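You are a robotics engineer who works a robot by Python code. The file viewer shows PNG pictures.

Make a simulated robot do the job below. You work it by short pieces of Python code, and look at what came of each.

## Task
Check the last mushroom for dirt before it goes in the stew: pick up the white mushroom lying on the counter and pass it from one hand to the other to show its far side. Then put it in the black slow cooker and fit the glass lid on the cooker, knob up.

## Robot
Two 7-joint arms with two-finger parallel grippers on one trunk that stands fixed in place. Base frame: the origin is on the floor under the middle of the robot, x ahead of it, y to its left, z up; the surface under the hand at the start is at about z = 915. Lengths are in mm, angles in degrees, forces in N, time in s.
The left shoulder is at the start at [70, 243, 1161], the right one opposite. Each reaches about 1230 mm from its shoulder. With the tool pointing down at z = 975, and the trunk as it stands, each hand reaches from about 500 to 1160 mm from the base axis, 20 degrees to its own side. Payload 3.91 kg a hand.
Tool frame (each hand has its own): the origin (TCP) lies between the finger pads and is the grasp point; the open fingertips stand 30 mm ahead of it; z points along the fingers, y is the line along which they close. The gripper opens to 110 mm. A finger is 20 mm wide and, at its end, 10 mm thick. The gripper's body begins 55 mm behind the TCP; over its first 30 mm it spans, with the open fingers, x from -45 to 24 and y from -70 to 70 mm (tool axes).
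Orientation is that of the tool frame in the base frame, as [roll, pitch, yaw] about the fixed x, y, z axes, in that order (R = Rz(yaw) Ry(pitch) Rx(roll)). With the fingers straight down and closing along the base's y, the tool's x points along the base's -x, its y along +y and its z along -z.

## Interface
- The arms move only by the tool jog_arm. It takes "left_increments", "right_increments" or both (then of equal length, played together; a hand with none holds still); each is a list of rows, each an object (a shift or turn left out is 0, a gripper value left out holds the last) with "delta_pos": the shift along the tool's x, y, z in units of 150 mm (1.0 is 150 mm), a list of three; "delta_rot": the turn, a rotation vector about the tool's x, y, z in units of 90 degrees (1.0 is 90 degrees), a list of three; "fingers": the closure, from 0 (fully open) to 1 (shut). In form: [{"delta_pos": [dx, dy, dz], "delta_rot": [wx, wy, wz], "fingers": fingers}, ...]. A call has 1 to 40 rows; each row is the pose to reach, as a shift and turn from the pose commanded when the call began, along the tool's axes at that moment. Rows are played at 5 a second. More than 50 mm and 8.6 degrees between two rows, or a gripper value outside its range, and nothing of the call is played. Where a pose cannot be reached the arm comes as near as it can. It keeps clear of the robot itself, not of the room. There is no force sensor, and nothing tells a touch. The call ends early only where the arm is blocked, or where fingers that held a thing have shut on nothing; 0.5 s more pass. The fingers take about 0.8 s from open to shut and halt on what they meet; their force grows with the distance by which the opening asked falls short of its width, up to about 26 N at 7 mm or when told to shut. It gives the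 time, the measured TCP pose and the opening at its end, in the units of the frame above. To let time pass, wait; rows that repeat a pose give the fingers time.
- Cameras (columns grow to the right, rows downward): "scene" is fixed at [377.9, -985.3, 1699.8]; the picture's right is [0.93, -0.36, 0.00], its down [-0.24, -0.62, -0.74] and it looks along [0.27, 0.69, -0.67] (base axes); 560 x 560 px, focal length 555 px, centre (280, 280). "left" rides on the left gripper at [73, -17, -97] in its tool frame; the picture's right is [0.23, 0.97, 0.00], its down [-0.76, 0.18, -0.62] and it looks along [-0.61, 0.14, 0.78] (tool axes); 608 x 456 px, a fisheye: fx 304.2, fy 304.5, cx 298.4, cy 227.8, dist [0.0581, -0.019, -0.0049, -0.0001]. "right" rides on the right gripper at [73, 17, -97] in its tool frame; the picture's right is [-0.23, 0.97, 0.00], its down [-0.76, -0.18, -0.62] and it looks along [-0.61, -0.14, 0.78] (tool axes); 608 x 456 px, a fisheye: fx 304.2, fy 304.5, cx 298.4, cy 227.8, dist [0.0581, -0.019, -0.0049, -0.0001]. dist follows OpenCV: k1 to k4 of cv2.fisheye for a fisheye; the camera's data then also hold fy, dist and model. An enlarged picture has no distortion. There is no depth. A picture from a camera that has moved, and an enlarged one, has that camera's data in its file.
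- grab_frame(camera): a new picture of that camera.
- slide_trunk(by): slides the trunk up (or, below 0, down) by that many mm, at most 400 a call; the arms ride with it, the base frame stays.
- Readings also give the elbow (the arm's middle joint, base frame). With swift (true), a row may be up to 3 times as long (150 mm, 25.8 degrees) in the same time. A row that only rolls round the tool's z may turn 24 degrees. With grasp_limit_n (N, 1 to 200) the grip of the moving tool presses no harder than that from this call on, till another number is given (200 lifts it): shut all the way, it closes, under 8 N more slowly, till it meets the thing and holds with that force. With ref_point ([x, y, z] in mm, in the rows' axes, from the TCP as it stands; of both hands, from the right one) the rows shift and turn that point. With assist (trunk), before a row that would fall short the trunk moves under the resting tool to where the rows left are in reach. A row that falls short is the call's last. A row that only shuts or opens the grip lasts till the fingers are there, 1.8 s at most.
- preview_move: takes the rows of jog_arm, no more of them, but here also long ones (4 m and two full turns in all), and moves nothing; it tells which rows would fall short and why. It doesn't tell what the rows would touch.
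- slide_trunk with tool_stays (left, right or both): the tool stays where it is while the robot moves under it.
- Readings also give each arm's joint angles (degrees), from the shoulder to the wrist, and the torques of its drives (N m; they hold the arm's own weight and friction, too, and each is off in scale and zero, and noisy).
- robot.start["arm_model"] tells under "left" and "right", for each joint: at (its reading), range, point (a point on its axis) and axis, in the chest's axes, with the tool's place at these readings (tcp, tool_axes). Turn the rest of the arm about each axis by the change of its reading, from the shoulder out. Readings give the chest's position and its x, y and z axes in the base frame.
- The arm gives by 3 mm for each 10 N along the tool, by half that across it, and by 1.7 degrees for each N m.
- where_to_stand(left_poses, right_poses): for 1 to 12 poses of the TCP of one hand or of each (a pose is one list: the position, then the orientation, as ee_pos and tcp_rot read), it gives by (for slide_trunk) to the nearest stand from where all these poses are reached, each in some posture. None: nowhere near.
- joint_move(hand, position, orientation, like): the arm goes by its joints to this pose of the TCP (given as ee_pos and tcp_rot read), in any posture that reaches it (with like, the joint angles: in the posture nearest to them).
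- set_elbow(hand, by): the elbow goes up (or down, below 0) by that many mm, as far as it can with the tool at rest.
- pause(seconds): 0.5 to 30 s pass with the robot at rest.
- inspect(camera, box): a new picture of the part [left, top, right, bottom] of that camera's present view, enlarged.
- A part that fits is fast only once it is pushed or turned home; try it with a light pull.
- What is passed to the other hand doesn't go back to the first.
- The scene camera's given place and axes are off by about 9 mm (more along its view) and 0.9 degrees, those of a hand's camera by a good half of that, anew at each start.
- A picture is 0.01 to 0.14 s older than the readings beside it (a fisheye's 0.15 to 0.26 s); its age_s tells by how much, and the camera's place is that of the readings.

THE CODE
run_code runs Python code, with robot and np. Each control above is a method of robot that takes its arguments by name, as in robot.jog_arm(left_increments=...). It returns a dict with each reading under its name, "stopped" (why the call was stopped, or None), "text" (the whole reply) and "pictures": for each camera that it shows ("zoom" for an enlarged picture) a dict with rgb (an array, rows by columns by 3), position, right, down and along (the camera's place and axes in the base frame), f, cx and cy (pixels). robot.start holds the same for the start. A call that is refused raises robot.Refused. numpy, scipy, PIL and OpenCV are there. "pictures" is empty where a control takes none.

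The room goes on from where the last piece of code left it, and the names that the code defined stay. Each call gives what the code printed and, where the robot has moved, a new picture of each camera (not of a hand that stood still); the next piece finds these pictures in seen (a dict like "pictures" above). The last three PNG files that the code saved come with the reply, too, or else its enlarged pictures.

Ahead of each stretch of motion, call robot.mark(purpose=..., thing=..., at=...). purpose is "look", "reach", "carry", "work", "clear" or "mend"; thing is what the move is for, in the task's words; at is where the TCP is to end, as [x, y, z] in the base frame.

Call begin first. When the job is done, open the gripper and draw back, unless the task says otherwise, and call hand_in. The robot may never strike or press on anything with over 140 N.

Request:
begin()

```text
The code runs in /workdir/runs/start0.
time: 0.0
left_ee_pos: [917.3, -13.9, 1304.1]
left_tcp_rot: [179.9, 0.0, -179.8]
left_width: 109.9
left_joint angles: [109.4, 13.0, -84.4, 60.0, -78.3, 107.5, -130.2]
left_joint torques: [48.36, -8.18, 7.89, -2.93, 0.13, 1.25, 0.55]
left_elbow: [575.3, 326.4, 1342.3]
right_ee_pos: [420.3, -484.0, 1345.2]
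right_tcp_rot: [179.9, -0.1, -179.9]
right_width: 110.0
right_joint angles: [25.8, 117.6, 7.5, 123.2, 130.8, -102.4, 33.2]
right_joint torques: [6.34, 31.71, 9.86, -11.96, -0.28, 0.3, 0.38]
right_elbow: [-9.8, -721.0, 1410.1]
trunk travel left (down, up): [-606.0, 334.0]
chest position: [8.7, -4.7, 1160.9]
chest axes: [[1.0, 0.0002, -0.0077], [-0.0002, 1.0, 0.0036], [0.0077, -0.0036, 1.0]]
at 0 s; pictures: scene, right, left
```

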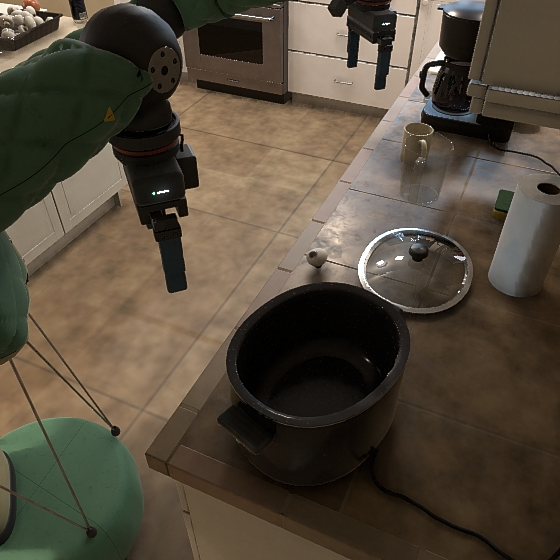

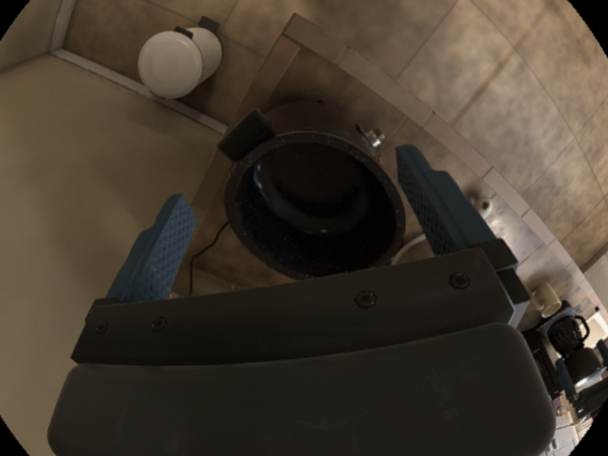

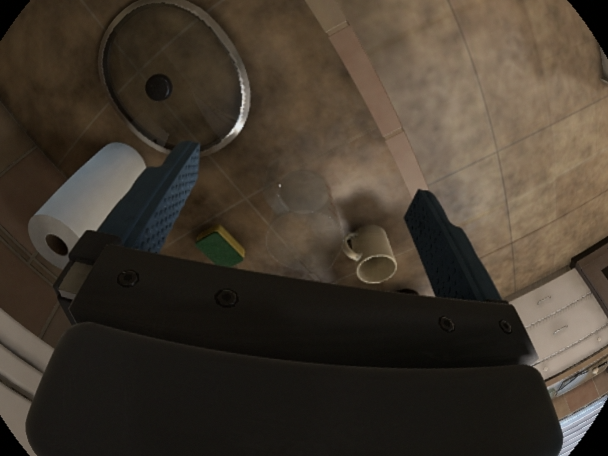

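```python
import json
s=robot.start
print(s.keys())
for k,v in s.items():
    if k not in('pictures',): print(k, v)
for c,p in s['pictures'].items():
    print(c,{k:(v if k!='rgb' else v.shape) for k,v in p.items()})
r=robot.inspect(camera='scene',box=[280,220,360,300])
r2=robot.inspect(camera='scene',box=[345,200,490,345])
r3=robot.inspect(camera='scene',box=[200,265,430,495])
print({k:(v if k!='rgb' else v.shape) for k,v in r['pictures']['zoom'].items()})
print(r['text'])
```

```text
dict_keys(['stopped', 'text', 'time', 'left_ee_pos', 'left_tcp_rot', 'left_width', 'left_joint angles', 'left_joint torques', 'left_elbow', 'right_ee_pos', 'right_tcp_rot', 'right_width', 'right_joint angles', 'right_joint torques', 'right_elbow', 'trunk travel left (down, up)', 'chest position', 'chest axes', 'pictures', 'arm_model'])
stopped None
text time: 0.0
left_ee_pos: [917.3, -13.9, 1304.1]
left_tcp_rot: [179.9, 0.0, -179.8]
left_width: 109.9
left_joint angles: [109.4, 13.0, -84.4, 60.0, -78.3, 107.5, -130.2]
left_joint torques: [48.36, -8.18, 7.89, -2.93, 0.13, 1.25, 0.55]
left_elbow: [575.3, 326.4, 1342.3]
right_ee_pos: [420.3, -484.0, 1345.2]
right_tcp_rot: [179.9, -0.1, -179.9]
right_width: 110.0
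right_joint angles: [25.8, 117.6, 7.5, 123.2, 130.8, -102.4, 33.2]
right_joint torques: [6.34, 31.71, 9.86, -11.96, -0.28, 0.3, 0.38]
right_elbow: [-9.8, -721.0, 1410.1]
trunk travel left (down, up): [-606.0, 334.0]
chest position: [8.7, -4.7, 1160.9]
chest axes: [[1.0, 0.0002, -0.0077], [-0.0002, 1.0, 0.0036], [0.0077, -0.0036, 1.0]]
time 0.0
left_ee_pos [917.3, -13.9, 1304.1]
left_tcp_rot [179.9, 0.0, -179.8]
left_width 109.9
left_joint angles [109.4, 13.0, -84.4, 60.0, -78.3, 107.5, -130.2]
left_joint torques [48.36, -8.18, 7.89, -2.93, 0.13, 1.25, 0.55]
left_elbow [575.3, 326.4, 1342.3]
right_ee_pos [420.3, -484.0, 1345.2]
right_tcp_rot [179.9, -0.1, -179.9]
right_width 110.0
right_joint angles [25.8, 117.6, 7.5, 123.2, 130.8, -102.4, 33.2]
right_joint torques [6.34, 31.71, 9.86, -11.96, -0.28, 0.3, 0.38]
right_elbow [-9.8, -721.0, 1410.1]
trunk travel left (down, up) [-606.0, 334.0]
chest position [8.7, -4.7, 1160.9]
chest axes [[1.0, 0.0002, -0.0077], [-0.0002, 1.0, 0.0036], [0.0077, -0.0036, 1.0]]
arm_model {'left': {'at': [109.43, 13.0, -84.38, 60.0, -78.25, 107.48, -130.18], 'range': [[-66.0, 170.0], [-23.0, 147.0], [-147.0, 147.0], [2.0, 144.0], [-164.0, 164.0], [-115.0, 115.0], [-172.0, 172.0]], 'point': [[61.1, 160.1, 0.6], [61.1, 246.7, 0.3], [209.8, 283.4, 53.9], [563.2, 333.1, 185.4], [687.1, 242.4, 242.9], [894.8, -4.1, 349.5], [895.6, -4.5, 294.5]], 'axis': [[0.0, -1.0, 0.0036], [-0.3399, 0.0034, 0.9405], [-0.9164, -0.2262, -0.3304], [0.359, -0.0988, -0.9281], [-0.6118, 0.7261, -0.3139], [0.7632, 0.6461, 0.0071], [-0.0146, 0.0063, 0.9999]], 'slides': [False, False, False, False, False, False, False], 'tcp': [897.6, -5.3, 159.5], 'tool_axes': [[-0.9999, -0.0011, -0.0146], [-0.001, 1.0, -0.0063], [0.0146, -0.0063, -0.9999]]}, 'right': {'at': [25.8, 117.63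, 7.46, 123.19, 130.83, -102.43, 33.16], 'range': [[-66.0, 170.0], [-23.0, 147.0], [-147.0, 147.0], [2.0, 144.0], [-164.0, 164.0], [-115.0, 115.0], [-172.0, 172.0]], 'point': [[61.1, -151.6, 1.8], [61.1, -238.3, 2.1], [27.8, -381.7, 70.1], [-18.7, -714.2, 248.9], [122.0, -654.8, 308.6], [398.3, -472.8, 384.5], [399.1, -473.1, 329.5]], 'axis': [[0.0, -1.0, 0.0036], [-0.8969, -0.0016, -0.4422], [-0.2051, -0.8844, 0.4192], [-0.5048, 0.4625, 0.7288], [0.814, 0.5362, 0.2235], [0.5475, -0.8367, 0.0131], [0.0143, -0.0063, -0.9999]], 'slides': [False, False, False, False, False, False, False], 'tcp': [401.0, -474.0, 194.5], 'tool_axes': [[-0.9999, -0.0008, -0.0143], [-0.0007, 1.0, -0.0063], [0.0143, -0.0063, -0.9999]]}}
scene {'position': array([ 377.9, -985.3, 1699.8]), 'right': array([ 0.9324, -0.3614,  0.    ]), 'down': array([-0.2414, -0.623 , -0.7441]), 'along': array([ 0.2689,  0.6938, -0.6681]), 'f': 555.2, 'cx': 280.0, 'cy': 280.0, 'age_s': 0.1, 'rgb': (560, 560, 3)}
right {'position': array([ 348.4, -466.5, 1442.2]), 'right': array([0.2253, 0.9743, 0.0011]), 'down': array([ 0.7629, -0.1771,  0.6219]), 'along': array([ 0.6061, -0.1391, -0.7831]), 'f': 304.2, 'cx': 298.4, 'cy': 227.8, 'fy': 304.5, 'dist': array([ 0.0581, -0.019 , -0.0049, -0.0001]), 'model': 'fisheye', 'age_s': 0.185, 'rgb': (456, 608, 3)}
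left {'position': array([ 845.1,  -31.9, 1402. ]), 'right': array([-0.2287,  0.9735,  0.0013]), 'down': array([0.7625, 0.1782, 0.622 ]), 'along': array([ 0.6053,  0.1433, -0.783 ]), 'f': 304.2, 'cx': 298.4, 'cy': 227.8, 'fy': 304.5, 'dist': array([ 0.0581, -0.019 , -0.0049, -0.0001]), 'model': 'fisheye', 'age_s': 0.197, 'rgb': (456, 608, 3)}
{'position': array([ 377.9, -985.3, 1699.8]), 'right': array([ 0.9324, -0.3614,  0.    ]), 'down': array([-0.2414, -0.623 , -0.7441]), 'along': array([ 0.2689,  0.6938, -0.6681]), 'f': 3886.1, 'cx': 0.0, 'cy': 420.0, 'age_s': 0.1, 'rgb': (560, 560, 3)}
7.00 times; it has an f, cx and cy of its own
at 0 s; pictures: 002_zoom.png, 003_zoom.png, 004_zoom.png
```

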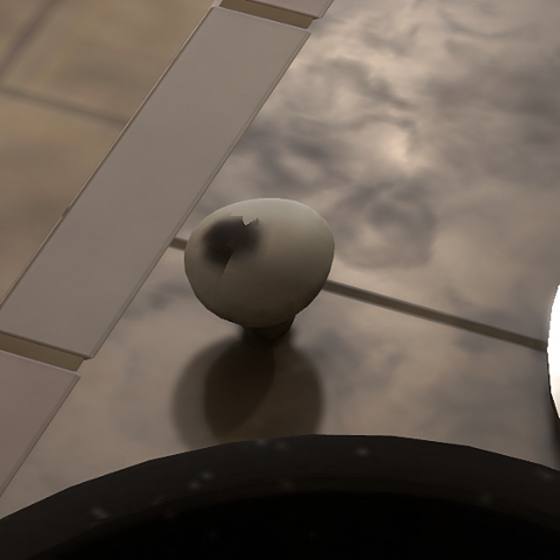

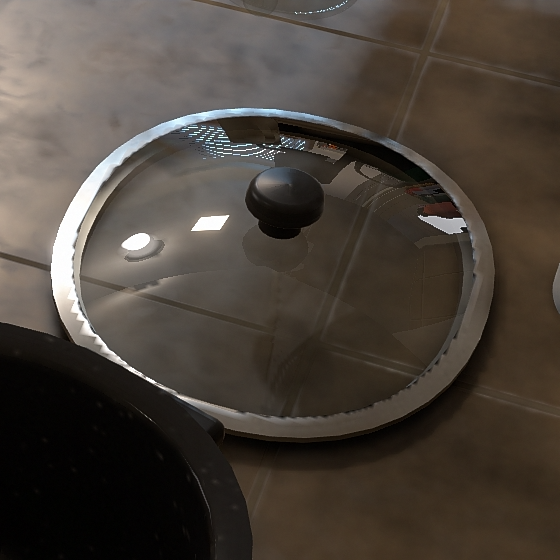

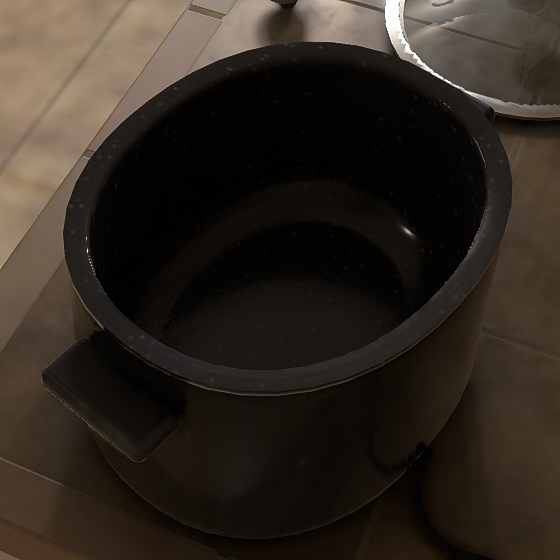

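```python
import cv2
from PIL import Image
from scipy.spatial.transform import Rotation as Rot
def ray(p,u,v):
    if p.get('model')=='fisheye':
        K=np.array([[p['f'],0,p['cx']],[0,p['fy'],p['cy']],[0,0,1]])
        xd=(u-p['cx'])/p['f']; yd=(v-p['cy'])/p['fy']; td=np.hypot(xd,yd); k=p['dist']; t=td
        for _ in range(30):
            f=t*(1+k[0]*t**2+k[1]*t**4+k[2]*t**6+k[3]*t**8)-td
            df=1+3*k[0]*t**2+5*k[1]*t**4+7*k[2]*t**6+9*k[3]*t**8
            t-=f/df
        s=np.sin(t)/max(td,1e-9); d=np.array([xd*s,yd*s,np.cos(t)])
    else:
        d=np.array([(u-p['cx'])/p['f'],(v-p['cy'])/p.get('fy',p['f']),1.])
    w=d[0]*np.array(p['right'])+d[1]*np.array(p['down'])+d[2]*np.array(p['along'])
    return np.array(p['position'],float), w/np.linalg.norm(w)
def proj(p,X):
    X=np.atleast_2d(X)-np.array(p['position'])
    x=X@np.array(p['right']);y=X@np.array(p['down']);z=X@np.array(p['along'])
    if p.get('model')=='fisheye':
        r=np.hypot(x,y);t=np.arctan2(r,z);k=p['dist']
        td=t*(1+k[0]*t**2+k[1]*t**4+k[2]*t**6+k[3]*t**8)
        return np.c_[p['cx']+p['f']*td*x/r,p['cy']+p['fy']*td*y/r]
    return np.c_[p['cx']+p['f']*x/z,p['cy']+p.get('fy',p['f'])*y/z]
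def onz(p,u,v,z):
    o,d=ray(p,u,v);return o+d*(z-o[2])/d[2]
def tri(*obs):
    A=np.zeros((3,3));b=np.zeros(3);R=[]
    for p,u,v in obs:
        o,d=ray(p,u,v);M=np.eye(3)-np.outer(d,d);A+=M;b+=M@o;R.append((o,M))
    X=np.linalg.solve(A,b)
    return X,[float(np.linalg.norm(M@(X-o))) for o,M in R]
def save(p,name,g=1.0):
    a=p['rgb'] if isinstance(p,dict) else p
    a=(255*(a/255.)**g).astype(np.uint8)
    Image.fromarray(a).save(name)
np.set_printoptions(precision=2,suppress=True)
S0=s['pictures']
zs_m=r['pictures']['zoom'];zs_l=r2['pictures']['zoom'];zs_c=r3['pictures']['zoom']
zr_m=robot.inspect(camera='right',box=[450,175,520,245])['pictures']['zoom']
zr_c=robot.inspect(camera='right',box=[200,80,430,300])['pictures']['zoom']
zl_l=robot.inspect(camera='left',box=[80,0,270,180])['pictures']['zoom']
save(zr_m,'a.png',.7);save(zr_c,'b.png',.55);save(zl_l,'c.png',.7)
```

```text
at 0 s; pictures: a.png, b.png, c.png
```

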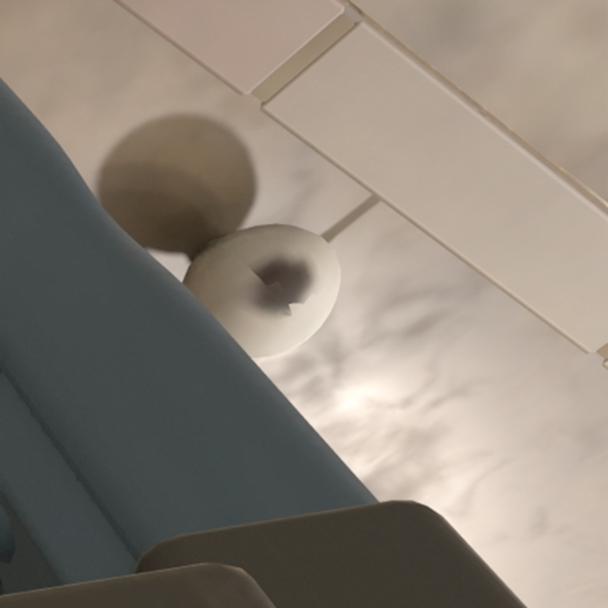

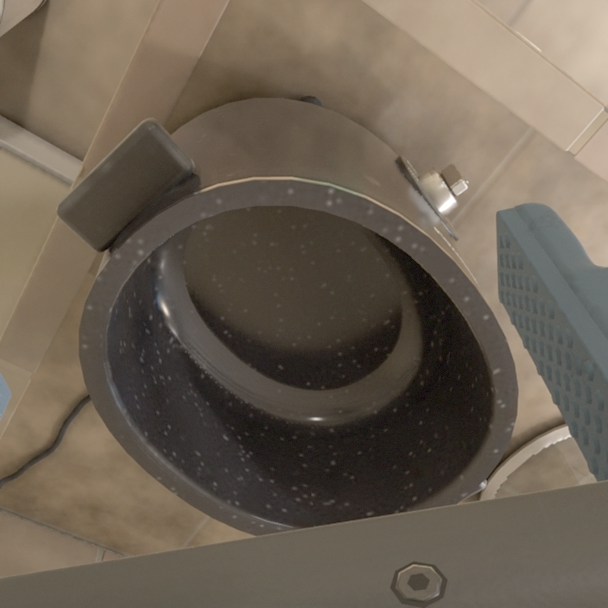

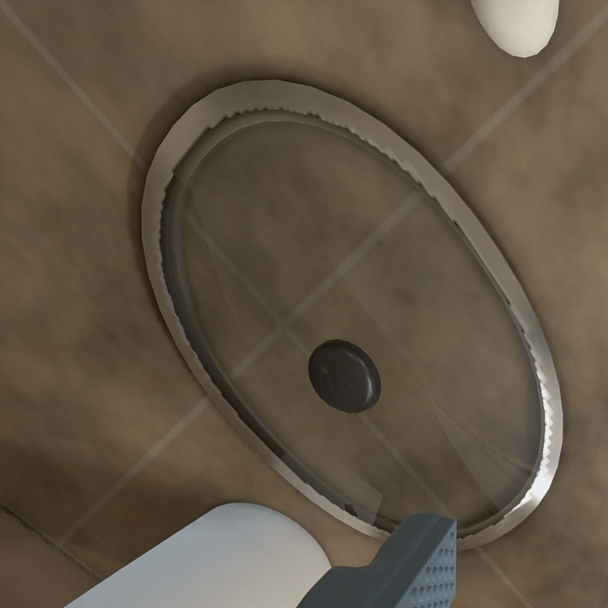

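```python
print('mush spot',tri((zs_m,232,240),(zr_m,281,283)))
print('mush notch',tri((zs_m,246,223),(zr_m,291,305)))
print('mush centre',tri((zs_m,259,263),(zr_m,262,291)))
print('knob top',tri((zs_l,285,186),(zl_l,344,380)))
print('tile corner',tri((zs_m,91,357),(zr_m,261,106)))
print('tile corner2',tri((zs_m,213,7),(zr_m,590,352)))
print('tile corner3',tri((zs_m,171,243),(zr_m,379,200)))
print('tile cross',tri((zs_l,313,342),(zl_l,284,330)))
# top-down orthos
def ortho(p,z,x0=200,x1=1200,y0=-800,y1=200,sc=1.0):
    xs=np.arange(x1,x0,-1/sc);ys=np.arange(y1,y0,-1/sc)
    X,Y=np.meshgrid(xs,ys,indexing='ij')
    uv=proj(p,np.c_[X.ravel(),Y.ravel(),np.full(X.size,z)]).astype(np.float32)
    return cv2.remap(p['rgb'],uv[:,0].reshape(X.shape),uv[:,1].reshape(X.shape),cv2.INTER_LINEAR)
save(ortho(S0['scene'],915),'a.png',.7);save(ortho(S0['left'],915),'b.png',.7);save(ortho(S0['right'],915),'c.png',.7)
```

```text
mush spot (array([ 793.02, -117.59,  914.35]), [1.1299234494657933, 1.129923449465654])
mush notch (array([ 798.42, -116.48,  919.67]), [0.4680510653948295, 0.468051065394913])
mush centre (array([ 803.96, -116.59,  902.22]), [0.051473692460863085, 0.05147369246111064])
knob top (array([ 985.63, -222.04,  952.42]), [7.3540859062047845, 7.354085906204842])
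tile corner (array([ 747.34, -110.96,  872.91]), [2.0560795148550532, 2.0560795148550737])
tile corner2 (array([826.6 , -24.91, 936.55]), [0.8779958252191407, 0.8779958252190068])
tile corner3 (array([797.49, -61.9 , 870.64]), [0.013203092527977205, 0.013203092528128842])
tile cross (array([ 977.7 , -285.35,  892.41]), [5.813783496599341, 5.813783496599689])
at 0 s; pictures: a.png, b.png, c.png
```

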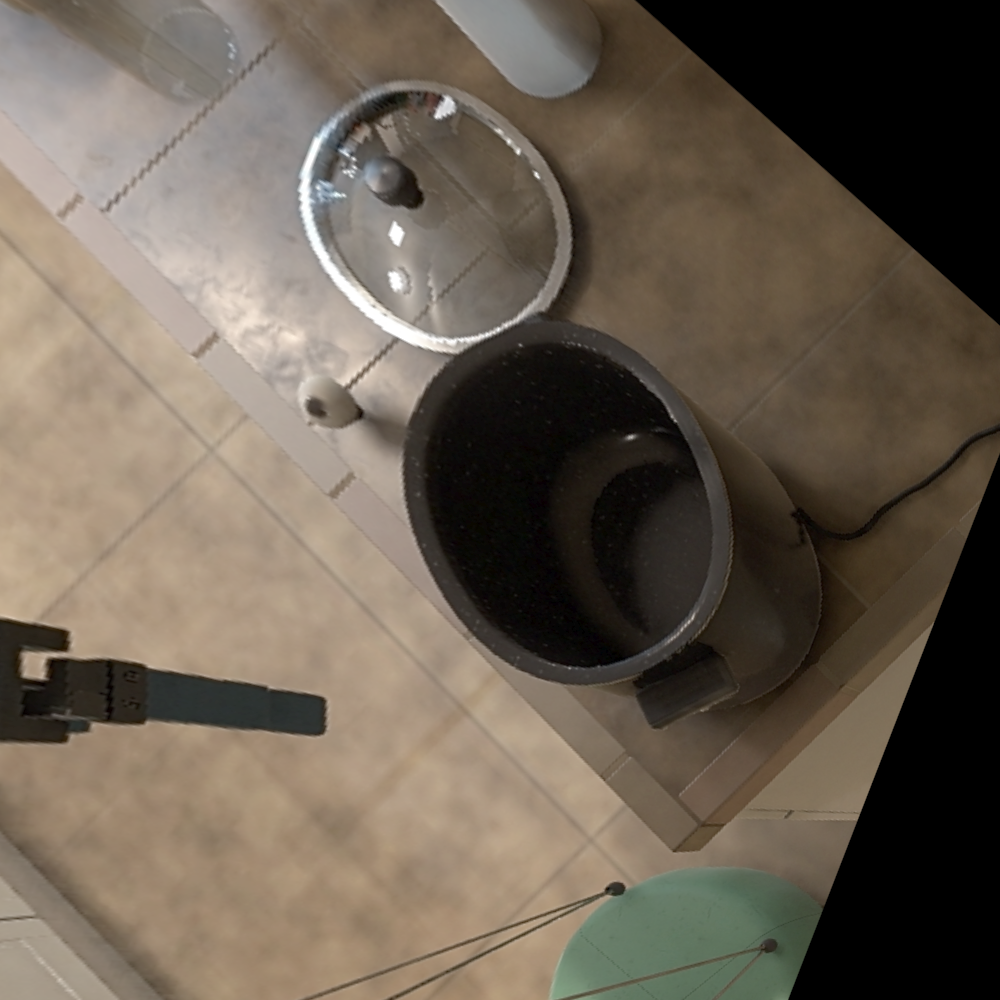

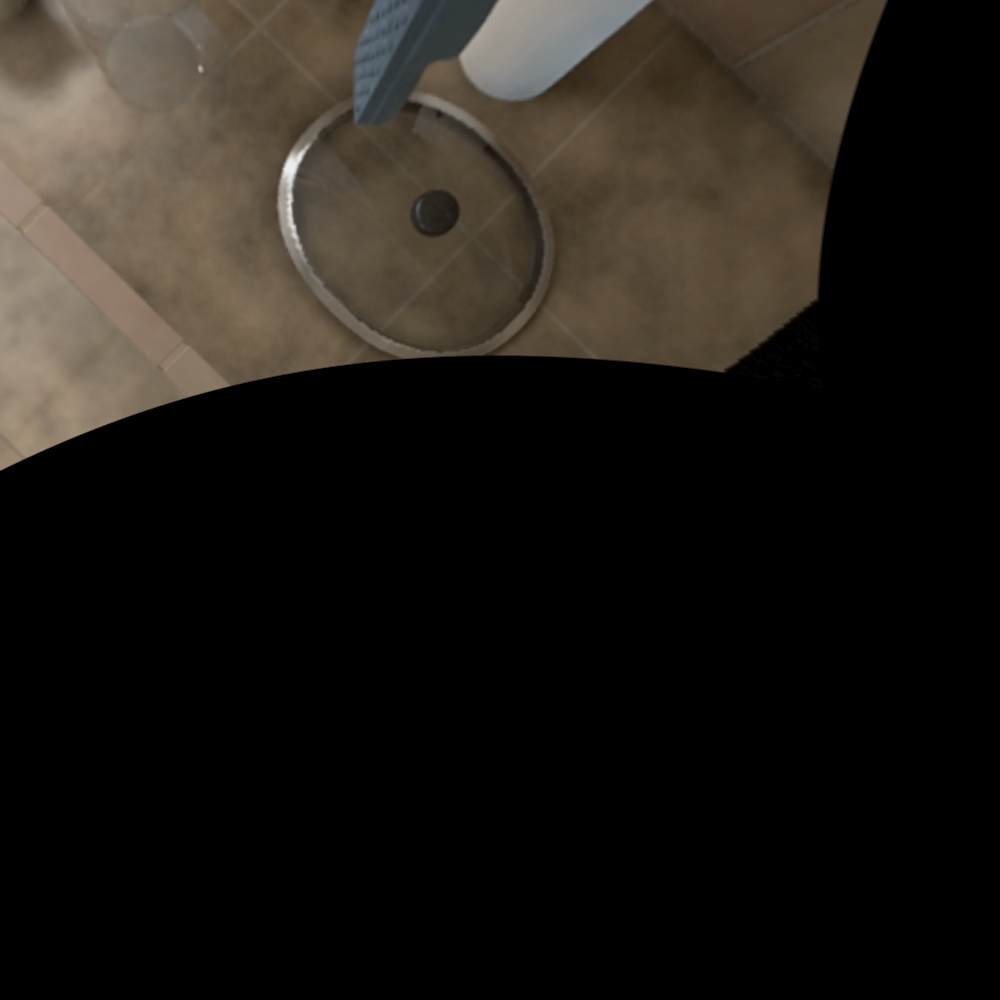

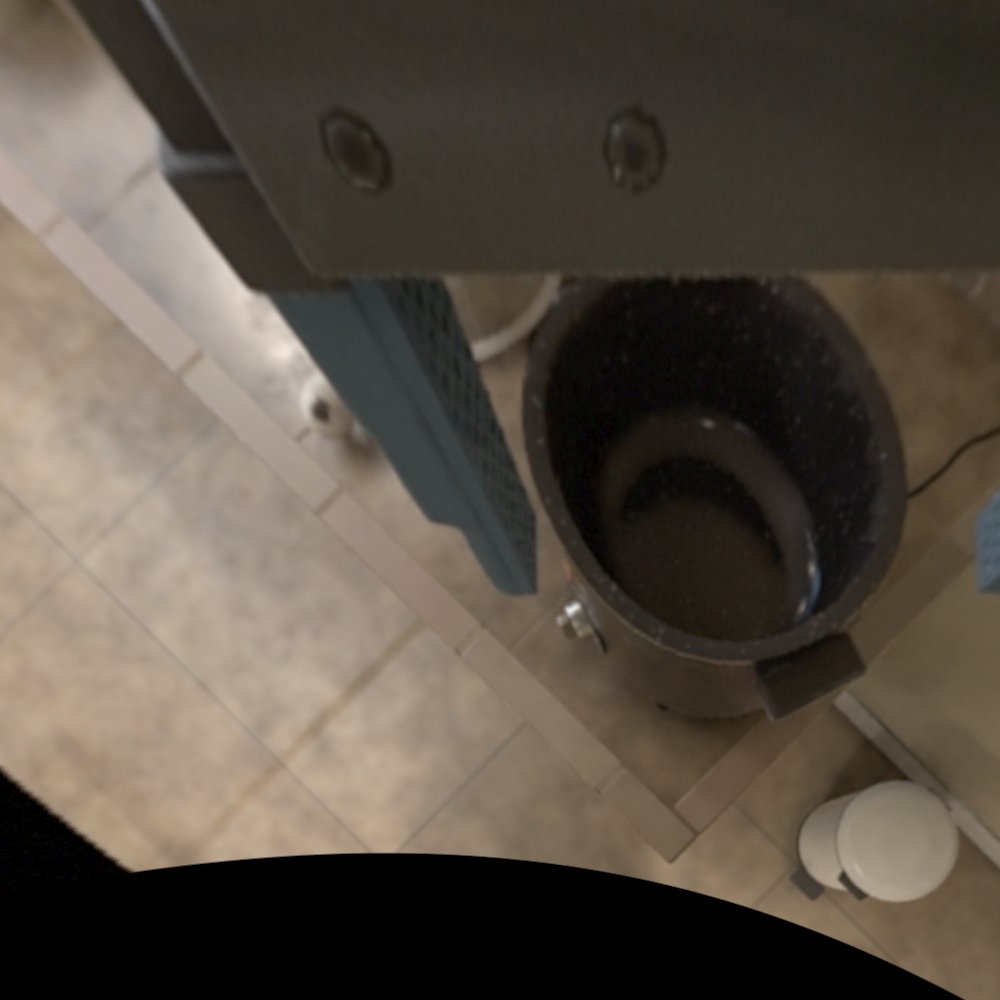

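```python
def insp(cam,box): return robot.inspect(camera=cam,box=[int(round(b)) for b in box])['pictures']['zoom']
def insp_at(cam,X,half,ref=None):
    p=ref if ref is not None else robot.grab_frame(camera=cam)['pictures'][cam]
    u,v=proj(p,X)[0];H,W=p['rgb'].shape[:2]
    return insp(cam,[max(0,u-half),max(0,v-half),min(W,u+half),min(H,v+half)])
feat={'A':[990,150,905],'B':[855,15,905],'C':[712,-130,905],'D':[435,-415,905],'E':[385,-480,905],'F':[570,-272,905],'G':[965,-272,905]}
Z0={}
def patch(p,X,half=50,sc=3):
    return ortho(p,X[2],X[0]-half,X[0]+half,X[1]-half,X[1]+half,sc)
rows=[]
for cam in ['scene','right','left']:
    row=[]
    for k,X in feat.items():
        u,v=proj(S0[cam],X)[0];H,W=S0[cam]['rgb'].shape[:2]
        if 5<u<W-5 and 5<v<H-5:
            Z0[cam,k]=insp_at(cam,X,45,S0[cam]); row.append(patch(Z0[cam,k],X)[:300,:300])
        else: row.append(np.zeros((300,300,3),np.uint8))
    rows.append(np.hstack(row))
M=np.vstack(rows)
save(M[:,:1200],'a.png',.7);save(M[:,1200:],'b.png',.6);save(zs_c,'c.png',.45)
```

```text
at 0 s; pictures: a.png, b.png, c.png
```

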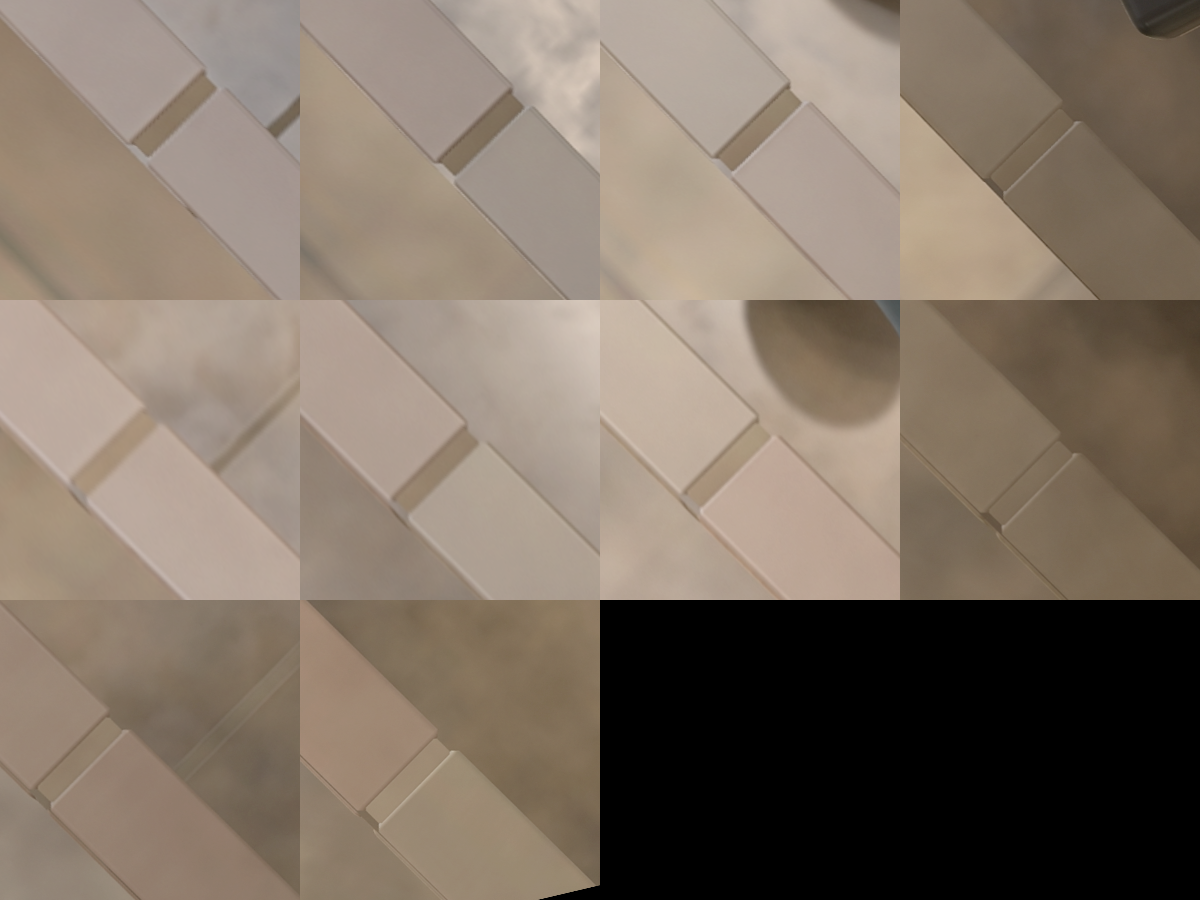

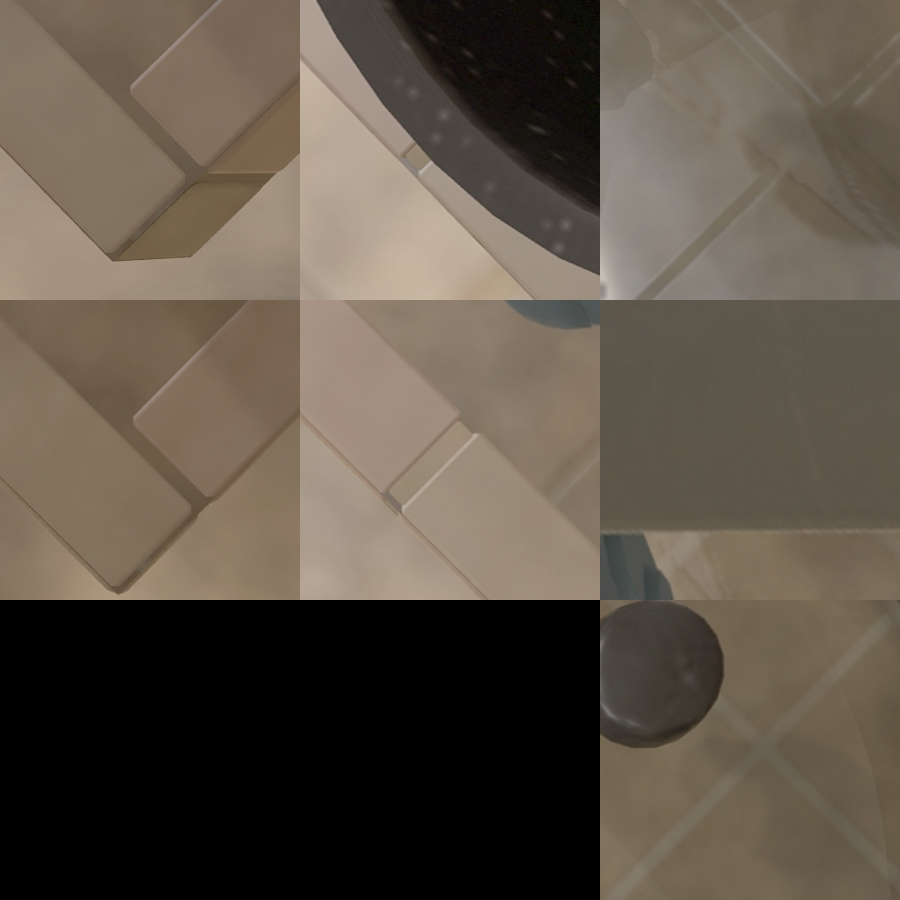

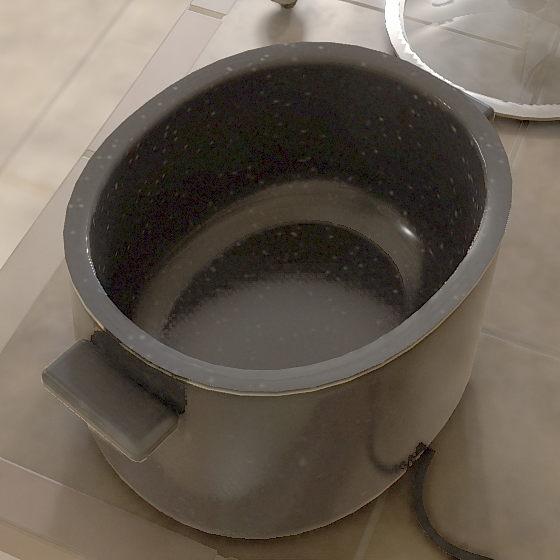

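```python
zf_r=insp('scene',[135,220,215,300]);zf_l=insp('scene',[330,20,410,100])
def Rm(rpy): return Rot.from_euler('xyz',rpy,degrees=True).as_matrix()
def tips(st,h):
    R=Rm(st[h+'_tcp_rot']);p=np.array(st[h+'_ee_pos']);w=st[h+'_width']/2
    return np.array([p+R@np.array([x,sy*y,30]) for sy in(-1,1) for x,y in((-10,w),(10,w),(10,w+10),(-10,w+10))])
def draw(p,pts,g=.6,col=(255,0,0),rad=2,img=None):
    a=(255*(p['rgb']/255.)**g).astype(np.uint8).copy() if img is None else img
    for u,v in proj(p,pts):
        if abs(u)<5000 and abs(v)<5000: cv2.circle(a,(int(round(u)),int(round(v))),rad,col,-1)
    return a
save(np.hstack([draw(zf_r,tips(s,'right')),draw(zf_l,tips(s,'left'))]),'a.png')
save(np.hstack([draw(S0['left'],tips(s,'left'),rad=1),draw(S0['right'],tips(s,'right'),rad=1)]),'b.png')
print(proj(zf_r,tips(s,'right')),proj(zf_l,tips(s,'left')))
zl_m=insp('left',[200,0,300,40]);save(zl_m,'c.png',.7)
```

```text
[[262.83 390.01]
 [129.88 422.3 ]
 [143.92 464.98]
 [278.34 431.89]
 [113.79 -12.46]
 [ -4.87  12.71]
 [-15.57 -19.83]
 [101.94 -44.47]] [[309.24 412.62]
 [244.51 423.25]
 [261.83 437.04]
 [326.89 426.28]
 [129.33 273.41]
 [ 68.06 282.66]
 [ 53.17 270.8 ]
 [114.14 261.65]]
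at 0 s; pictures: a.png, b.png, c.png
```

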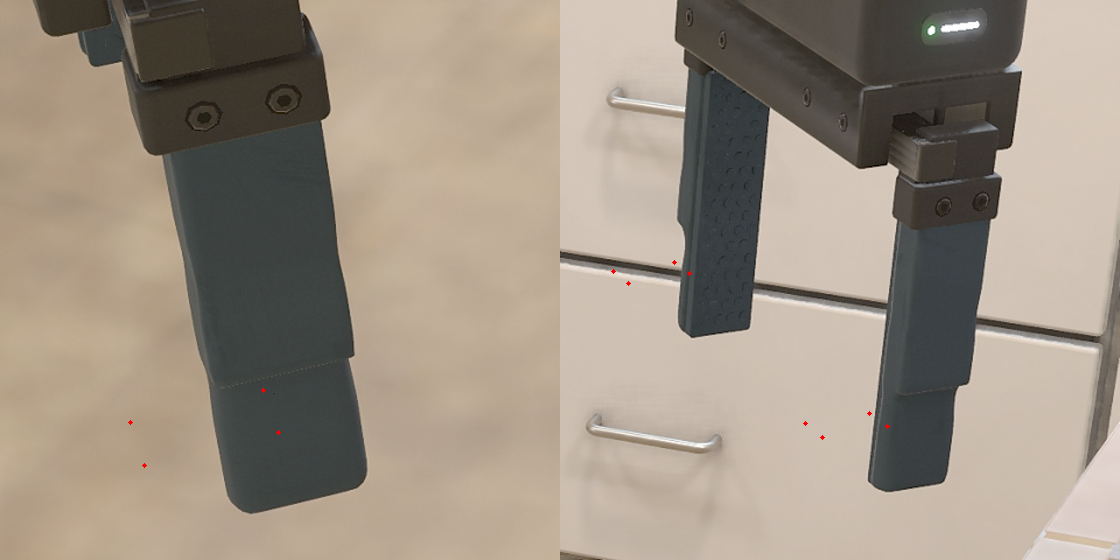

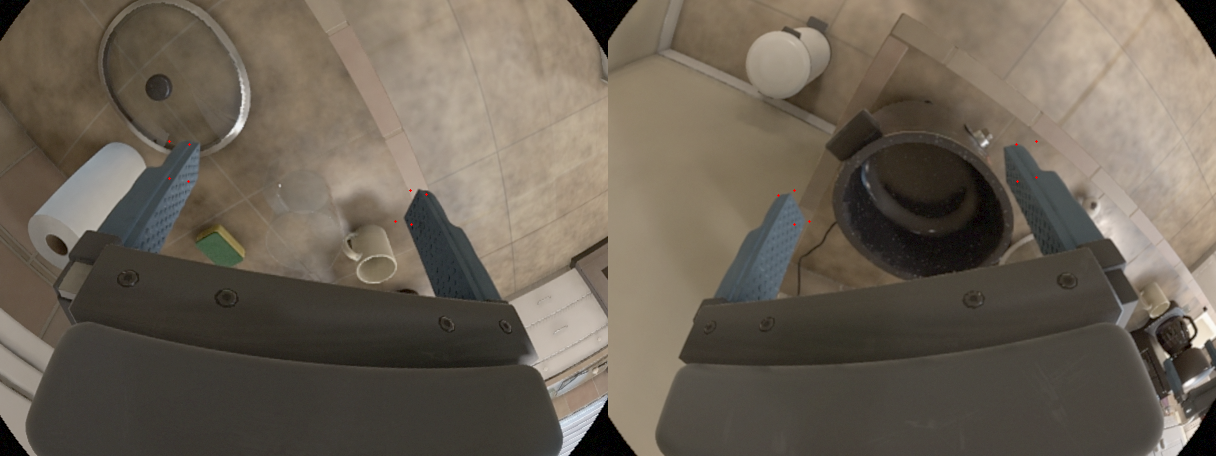

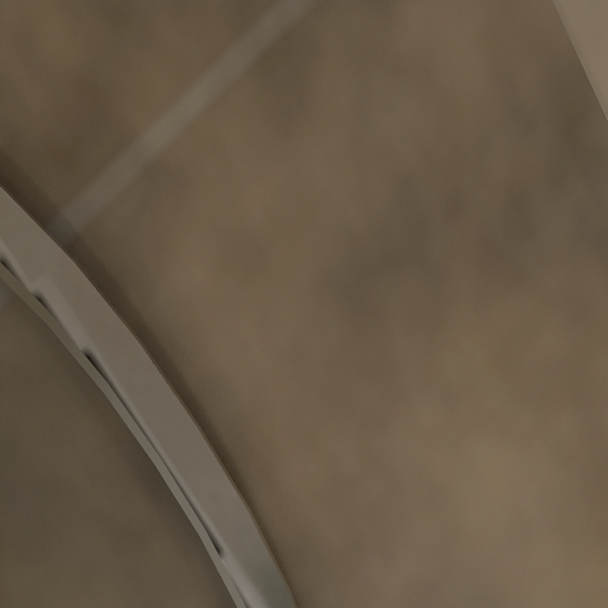

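```python
ZT={}
ZT['L-']=insp('left',[145,120,225,200]);ZT['L+']=insp('left',[385,170,465,250])
ZT['R-']=insp('right',[140,175,220,255]);ZT['R+']=insp('right',[372,125,452,205])
save(np.hstack([ZT['L-']['rgb'],ZT['L+']['rgb']]),'a.png',.5)
save(np.hstack([ZT['R-']['rgb'],ZT['R+']['rgb']]),'b.png',.5)
scr={'left':[(128,279),(227,298),(447,324),(506,327)],'right':[(101,328),(159,324),(366,299),(460,282)]}
ZS={};rows=[]
for c in scr:
    row=[]
    for i,(u,v) in enumerate(scr[c]):
        ZS[c,i]=insp(c,[u-20,v-20,u+20,v+20]);row.append(cv2.resize(ZS[c,i]['rgb'],(304,304),interpolation=cv2.INTER_AREA))
    rows.append(np.hstack(row))
save(np.vstack(rows),'c.png',.4)
```

```text
at 0 s; pictures: a.png, b.png, c.png
```

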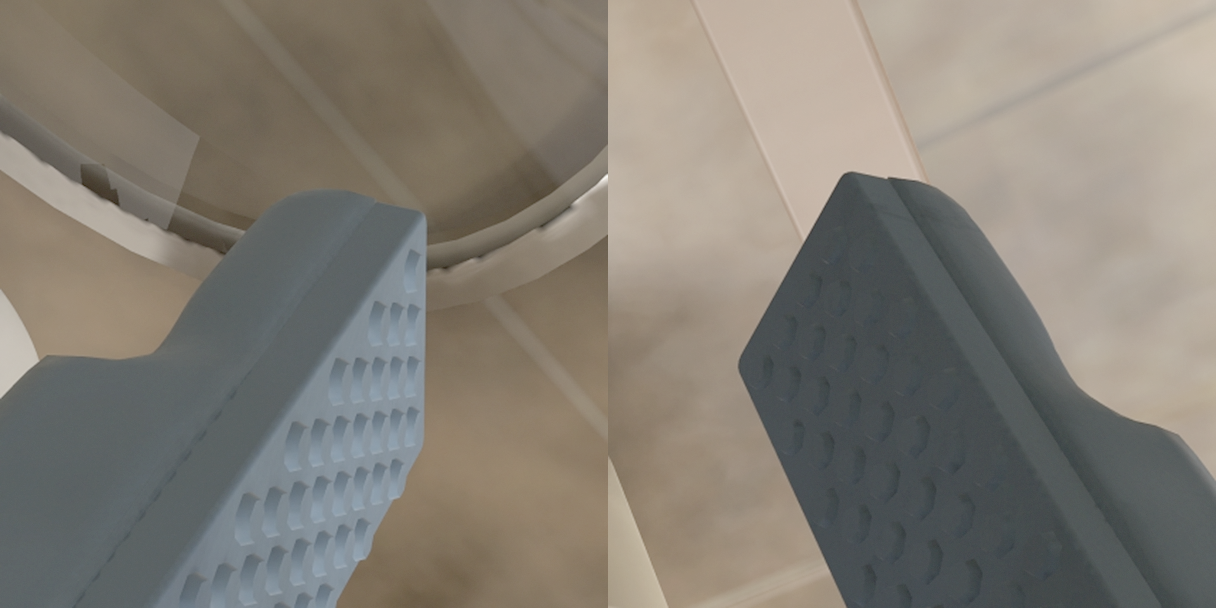

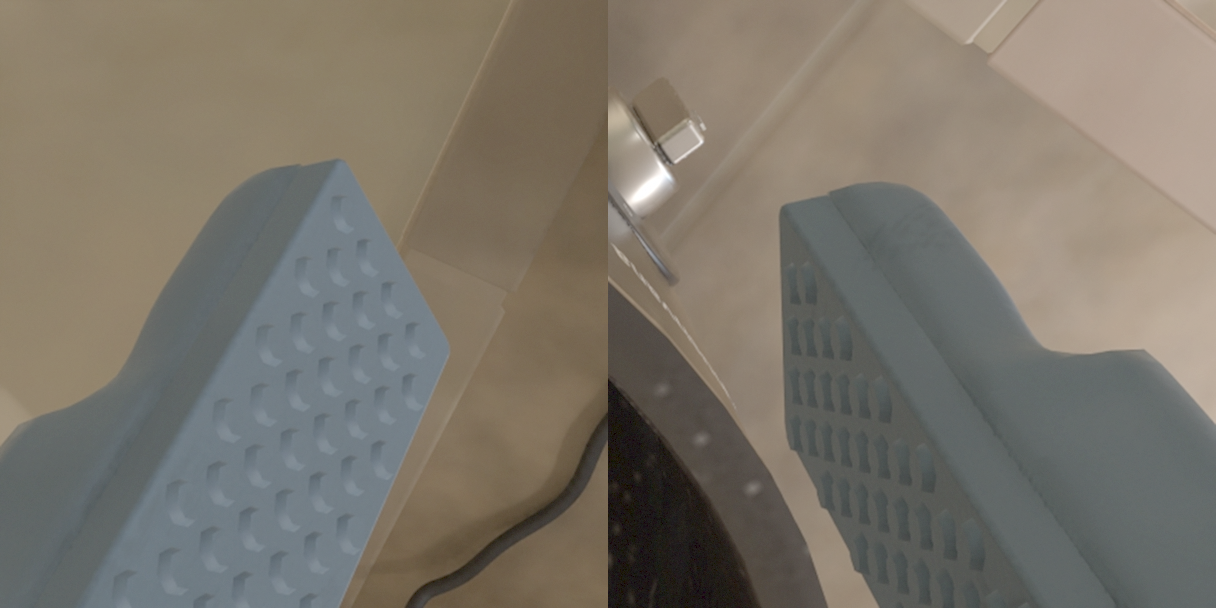

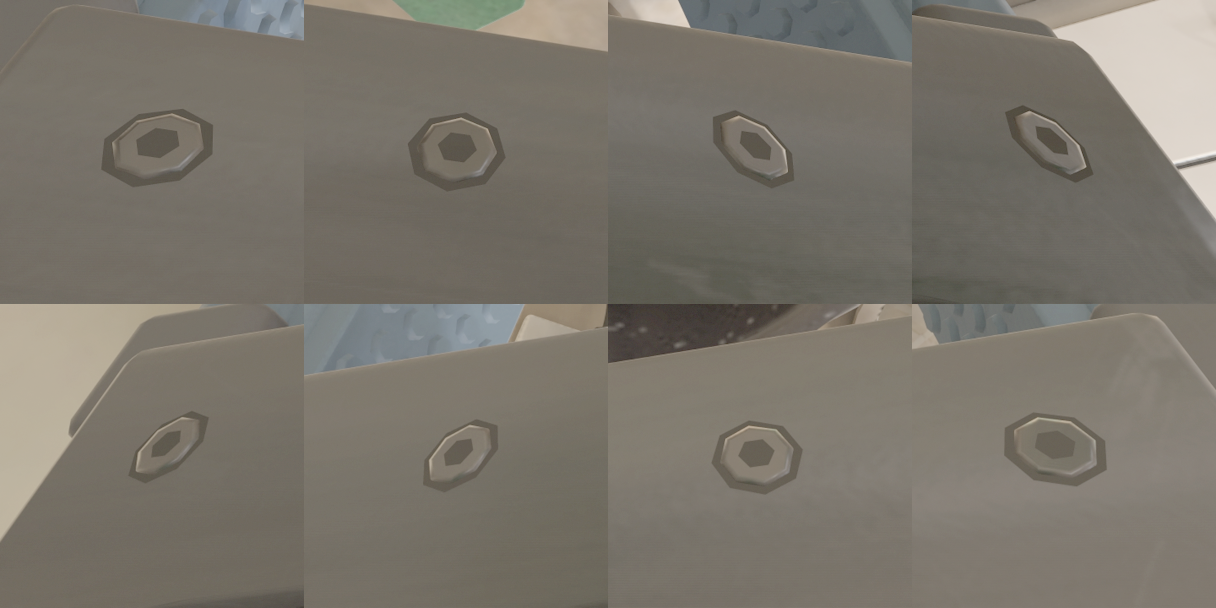

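```python
from scipy.optimize import least_squares
cur=dict(s)
def pose(st,h): return np.array(st[h+'_ee_pos'],float),Rm(st[h+'_tcp_rot'])
def tag(p,cam,st):
    p['cam']=cam;p['T']=(np.zeros(3),np.eye(3)) if cam=='scene' else pose(st,cam);return p
for c in S0: tag(S0[c],c,s)
for p in(zs_m,zs_l,zs_c,zf_r,zf_l):tag(p,'scene',s)
for p in(zr_m,zr_c,ZT['R-'],ZT['R+']):tag(p,'right',s)
for p in(zl_l,zl_m,ZT['L-'],ZT['L+']):tag(p,'left',s)
for (c,k),p in list(Z0.items())+list(ZS.items()):tag(p,c,s)
CAL={c:np.zeros(6) for c in('scene','left','right')}
def cor(p,cal=None):
    e=(cal or CAL)[p['cam']];R=p['T'][1];dR=Rot.from_rotvec(R@np.radians(e[3:])).as_matrix()
    q=dict(p);q['position']=np.array(p['position'])+R@e[:3]
    for k in('right','down','along'):q[k]=dR@np.array(p[k])
    return q
OBS=[] # (pic,u,v,name,sigma_deg)
def pobs(cam,k,c,r,name,sg=.05):
    X=feat[k];u,v=proj(Z0[cam,k],[X[0]+50-r/3,X[1]+50-c/3,X[2]])[0];OBS.append((Z0[cam,k],u,v,name,sg))
D={'scene':{'A':[(205,72),(224,89),(149,157)],'B':[(211,89),(232,107),(157,181)],'C':[(189,86),(208,103),(134,175)],'D':[(161,105),(178,122),(105,194)],'E':[(131,89),(186,180)],'F':[None,None,(121,173)]},
'right':{'A':[(145,108),(163,125),(88,199)],'B':[(166,123),(185,141),(110,216)],'C':[(156,118),(173,136),(102,213)],'D':[(159,136),(175,154),(103,229)],'E':[(134,119),(191,210)],'F':[(159,115),(176,134),(103,210)]},
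'left':{'A':[(108,112),(126,131),(52,204)],'B':[(137,133),(154,152),(80,225)]}}
for c in D:
    for k in D[c]:
        for i,q in enumerate(D[c][k]):
            if q: pobs(c,k,*q,f'e{k}{i}')
OBS+= [(zs_m,246,223,'notch',.05),(zr_m,291,305,'notch',.05),(zs_l,287,184,'knob',.1),(zl_l,345,377,'knob',.1),(zs_c,44,376,'h1',.15),(zr_c,150,122,'h1',.15),(zs_c,141,455,'h2',.15),(zr_c,60,210,'h2',.15)]
TOBS=[] # (pic,u,v,(p,R) of hand,tool point or screw idx,sigma_mm)
L0=pose(s,'left');R0=pose(s,'right')
TOBS+=[(ZT['L-'],426,210,L0,(10,-55,30),.4),(ZT['L-'],423,444,L0,(-10,-55,30),.4),(ZT['L+'],239,170,L0,(10,55,30),.4),(ZT['L+'],129,366,L0,(-10,55,30),.4),
(ZT['R-'],341,158,R0,(10,-55,30),.4),(ZT['R-'],450,350,R0,(-10,-55,30),.4),(ZT['R+'],171,205,R0,(10,55,30),.4),(ZT['R+'],178,440,R0,(-10,55,30),.4),
(zf_l,133,338,L0,(10,55,30),.8),(zf_l,190,330,L0,(-10,55,30),.8),(zf_l,308,481,L0,(10,-55,30),.8),(zf_r,303,499,R0,(0,-62.5,29.3),1.2)]
for i,q in enumerate([(157,143),(153,147),(148,145),(140,140)]):TOBS.append((ZS['left',i],2*q[0]+.5,2*q[1]+.5,L0,i,.1))
for i,q in enumerate([(166,140),(155,148),(148,149),(143,141)]):TOBS.append((ZS['right',i],2*q[0]+.5,2*q[1]+.5,R0,i,.1))
for i,q in enumerate([(283,122),(247,98),(163,39),(129,17)]):TOBS.append((zf_l,*q,L0,i,.8))
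def bundle(verbose=True):
    global CAL,PTS
    names=sorted({o[3] for o in OBS});cams=['scene','left','right']
    X0=[tri(*[(cor(o[0]),o[1],o[2]) for o in OBS if o[3]==n])[0] for n in names]
    x0=np.r_[np.concatenate([CAL[c] for c in cams]),[24,50,25,-60],915,np.ravel(X0)]
    def res(x):
        cal={c:x[6*i:6*i+6] for i,c in enumerate(cams)};sx,y1,y2,sz=x[18:22];ze=x[22];P=dict(zip(names,x[23:].reshape(-1,3)));out=[]
        for p,u,v,n,sg in OBS:
            o,d=ray(cor(p,cal),u,v);w=P[n]-o;out+=list(np.degrees(np.cross(d,w/np.linalg.norm(w)))/sg)
        for p,u,v,T,q,sg in TOBS:
            if isinstance(q,int):q=(sx,(-y1,-y2,y2,y1)[q],sz)
            o,d=ray(cor(p,cal),u,v);out+=list(np.cross(d,T[0]+T[1]@np.array(q)-o)/sg)
        for n in names:
            if n[0]=='e':out.append((P[n][2]-ze)/.5)
        out.append((ze-916)/8)
        for c in cams:
            k=1 if c=='scene' else .55
            out+=list(cal[c][:3]/(7*k))+list(cal[c][3:]/(.6*k))
        return np.array(out)
    r=least_squares(res,x0,loss='soft_l1',f_scale=2)
    x=r.x;CAL={c:x[6*i:6*i+6] for i,c in enumerate(cams)};PTS=dict(zip(names,x[23:].reshape(-1,3)))
    sd=np.sqrt(np.diag(np.linalg.inv(r.jac.T@r.jac)))
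    for i,c in enumerate(cams):print(c,CAL[c],sd[6*i:6*i+6])
    print('screws',x[18:22],'edge z',x[22],sd[22],'cost',r.cost)
    if verbose:
        for i,n in enumerate(names):print(n,PTS[n],sd[23+3*i:26+3*i])
        f=res(x);print(np.linalg.norm(f[:3*(len(OBS)+len(TOBS))].reshape(-1,3),axis=1).round(1))
bundle()
```

```text
scene [-6.24 -3.16 11.26  0.3   0.03  0.71] [2.   1.74 3.13 0.14 0.14 0.08]
left [-0.94 -3.65 -1.45  0.29 -0.1   0.28] [0.39 0.27 0.4  0.09 0.16 0.11]
right [ 2.72  4.82 -4.85 -0.13 -0.03  0.22] [0.36 0.2  0.4  0.06 0.12 0.06]
screws [ 23.35  45.17  24.78 -63.15] edge z 912.3080239537144 1.6076553982803572 cost 19.93271437199091
eA0 [1003.27  154.52  912.28] [1.47 1.26 1.7 ]
eA1 [997.13 148.54 912.29] [1.45 1.23 1.7 ]
eA2 [973.12 173.08 912.32] [1.4  1.28 1.7 ]
eB0 [862.39  12.59 912.33] [1.18 0.78 1.6 ]
eB1 [856.26   6.83 912.23] [1.18 0.77 1.6 ]
eB2 [832.05  31.52 912.18] [1.17 0.8  1.6 ]
eC0 [ 720.25 -128.39  912.33] [1.17 1.06 1.68]
eC1 [ 714.39 -134.13  912.27] [1.15 1.06 1.68]
eC2 [ 689.19 -110.2   912.27] [1.11 1.1  1.68]
eD0 [ 436.94 -412.35  912.39] [0.88 0.66 1.68]
eD1 [ 431.04 -417.71  912.32] [0.89 0.66 1.68]
eD2 [ 406.3  -393.67  912.35] [0.92 0.68 1.68]
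eE0 [ 392.56 -468.58  912.4 ] [0.93 0.68 1.68]
eE1 [ 362.27 -487.39  912.39] [0.99 0.7  1.68]
eF0 [ 579.15 -270.47  912.31] [0.99 0.82 1.68]
eF1 [ 572.81 -276.09  912.31] [0.98 0.81 1.68]
eF2 [ 547.85 -251.75  912.27] [0.9  0.84 1.68]
h1 [ 445.4  -540.99 1057.44] [1.29 1.12 3.23]
h2 [ 480.57 -606.88 1055.65] [1.39 1.31 2.93]
knob [ 972.57 -217.25  972.29] [1.52 1.29 2.45]
notch [ 770.57 -132.93  955.82] [2.04 2.04 2.78]
[0.2 0.4 0.7 0.6 0.5 1.  0.5 0.7 0.4 0.5 0.2 0.6 0.6 0.5 0.5 0.1 0.4 0.5
 0.2 0.4 0.5 0.3 0.3 0.2 0.2 0.1 0.3 0.3 0.2 0.  0.  0.3 0.1 0.3 0.1 0.3
 0.3 0.6 0.1 0.  1.4 0.5 0.2 0.1 0.5 0.3 0.5 1.6 0.9 1.2 1.  1.1 1.  0.6
 0.7 1.2 1.  2.5 0.4 0.2 0.2 0.3 0.4 0.4 0.  0.4 0.4 0.3 1.1 1.2]
at 0 s; pictures: none, as the robot has not moved
```

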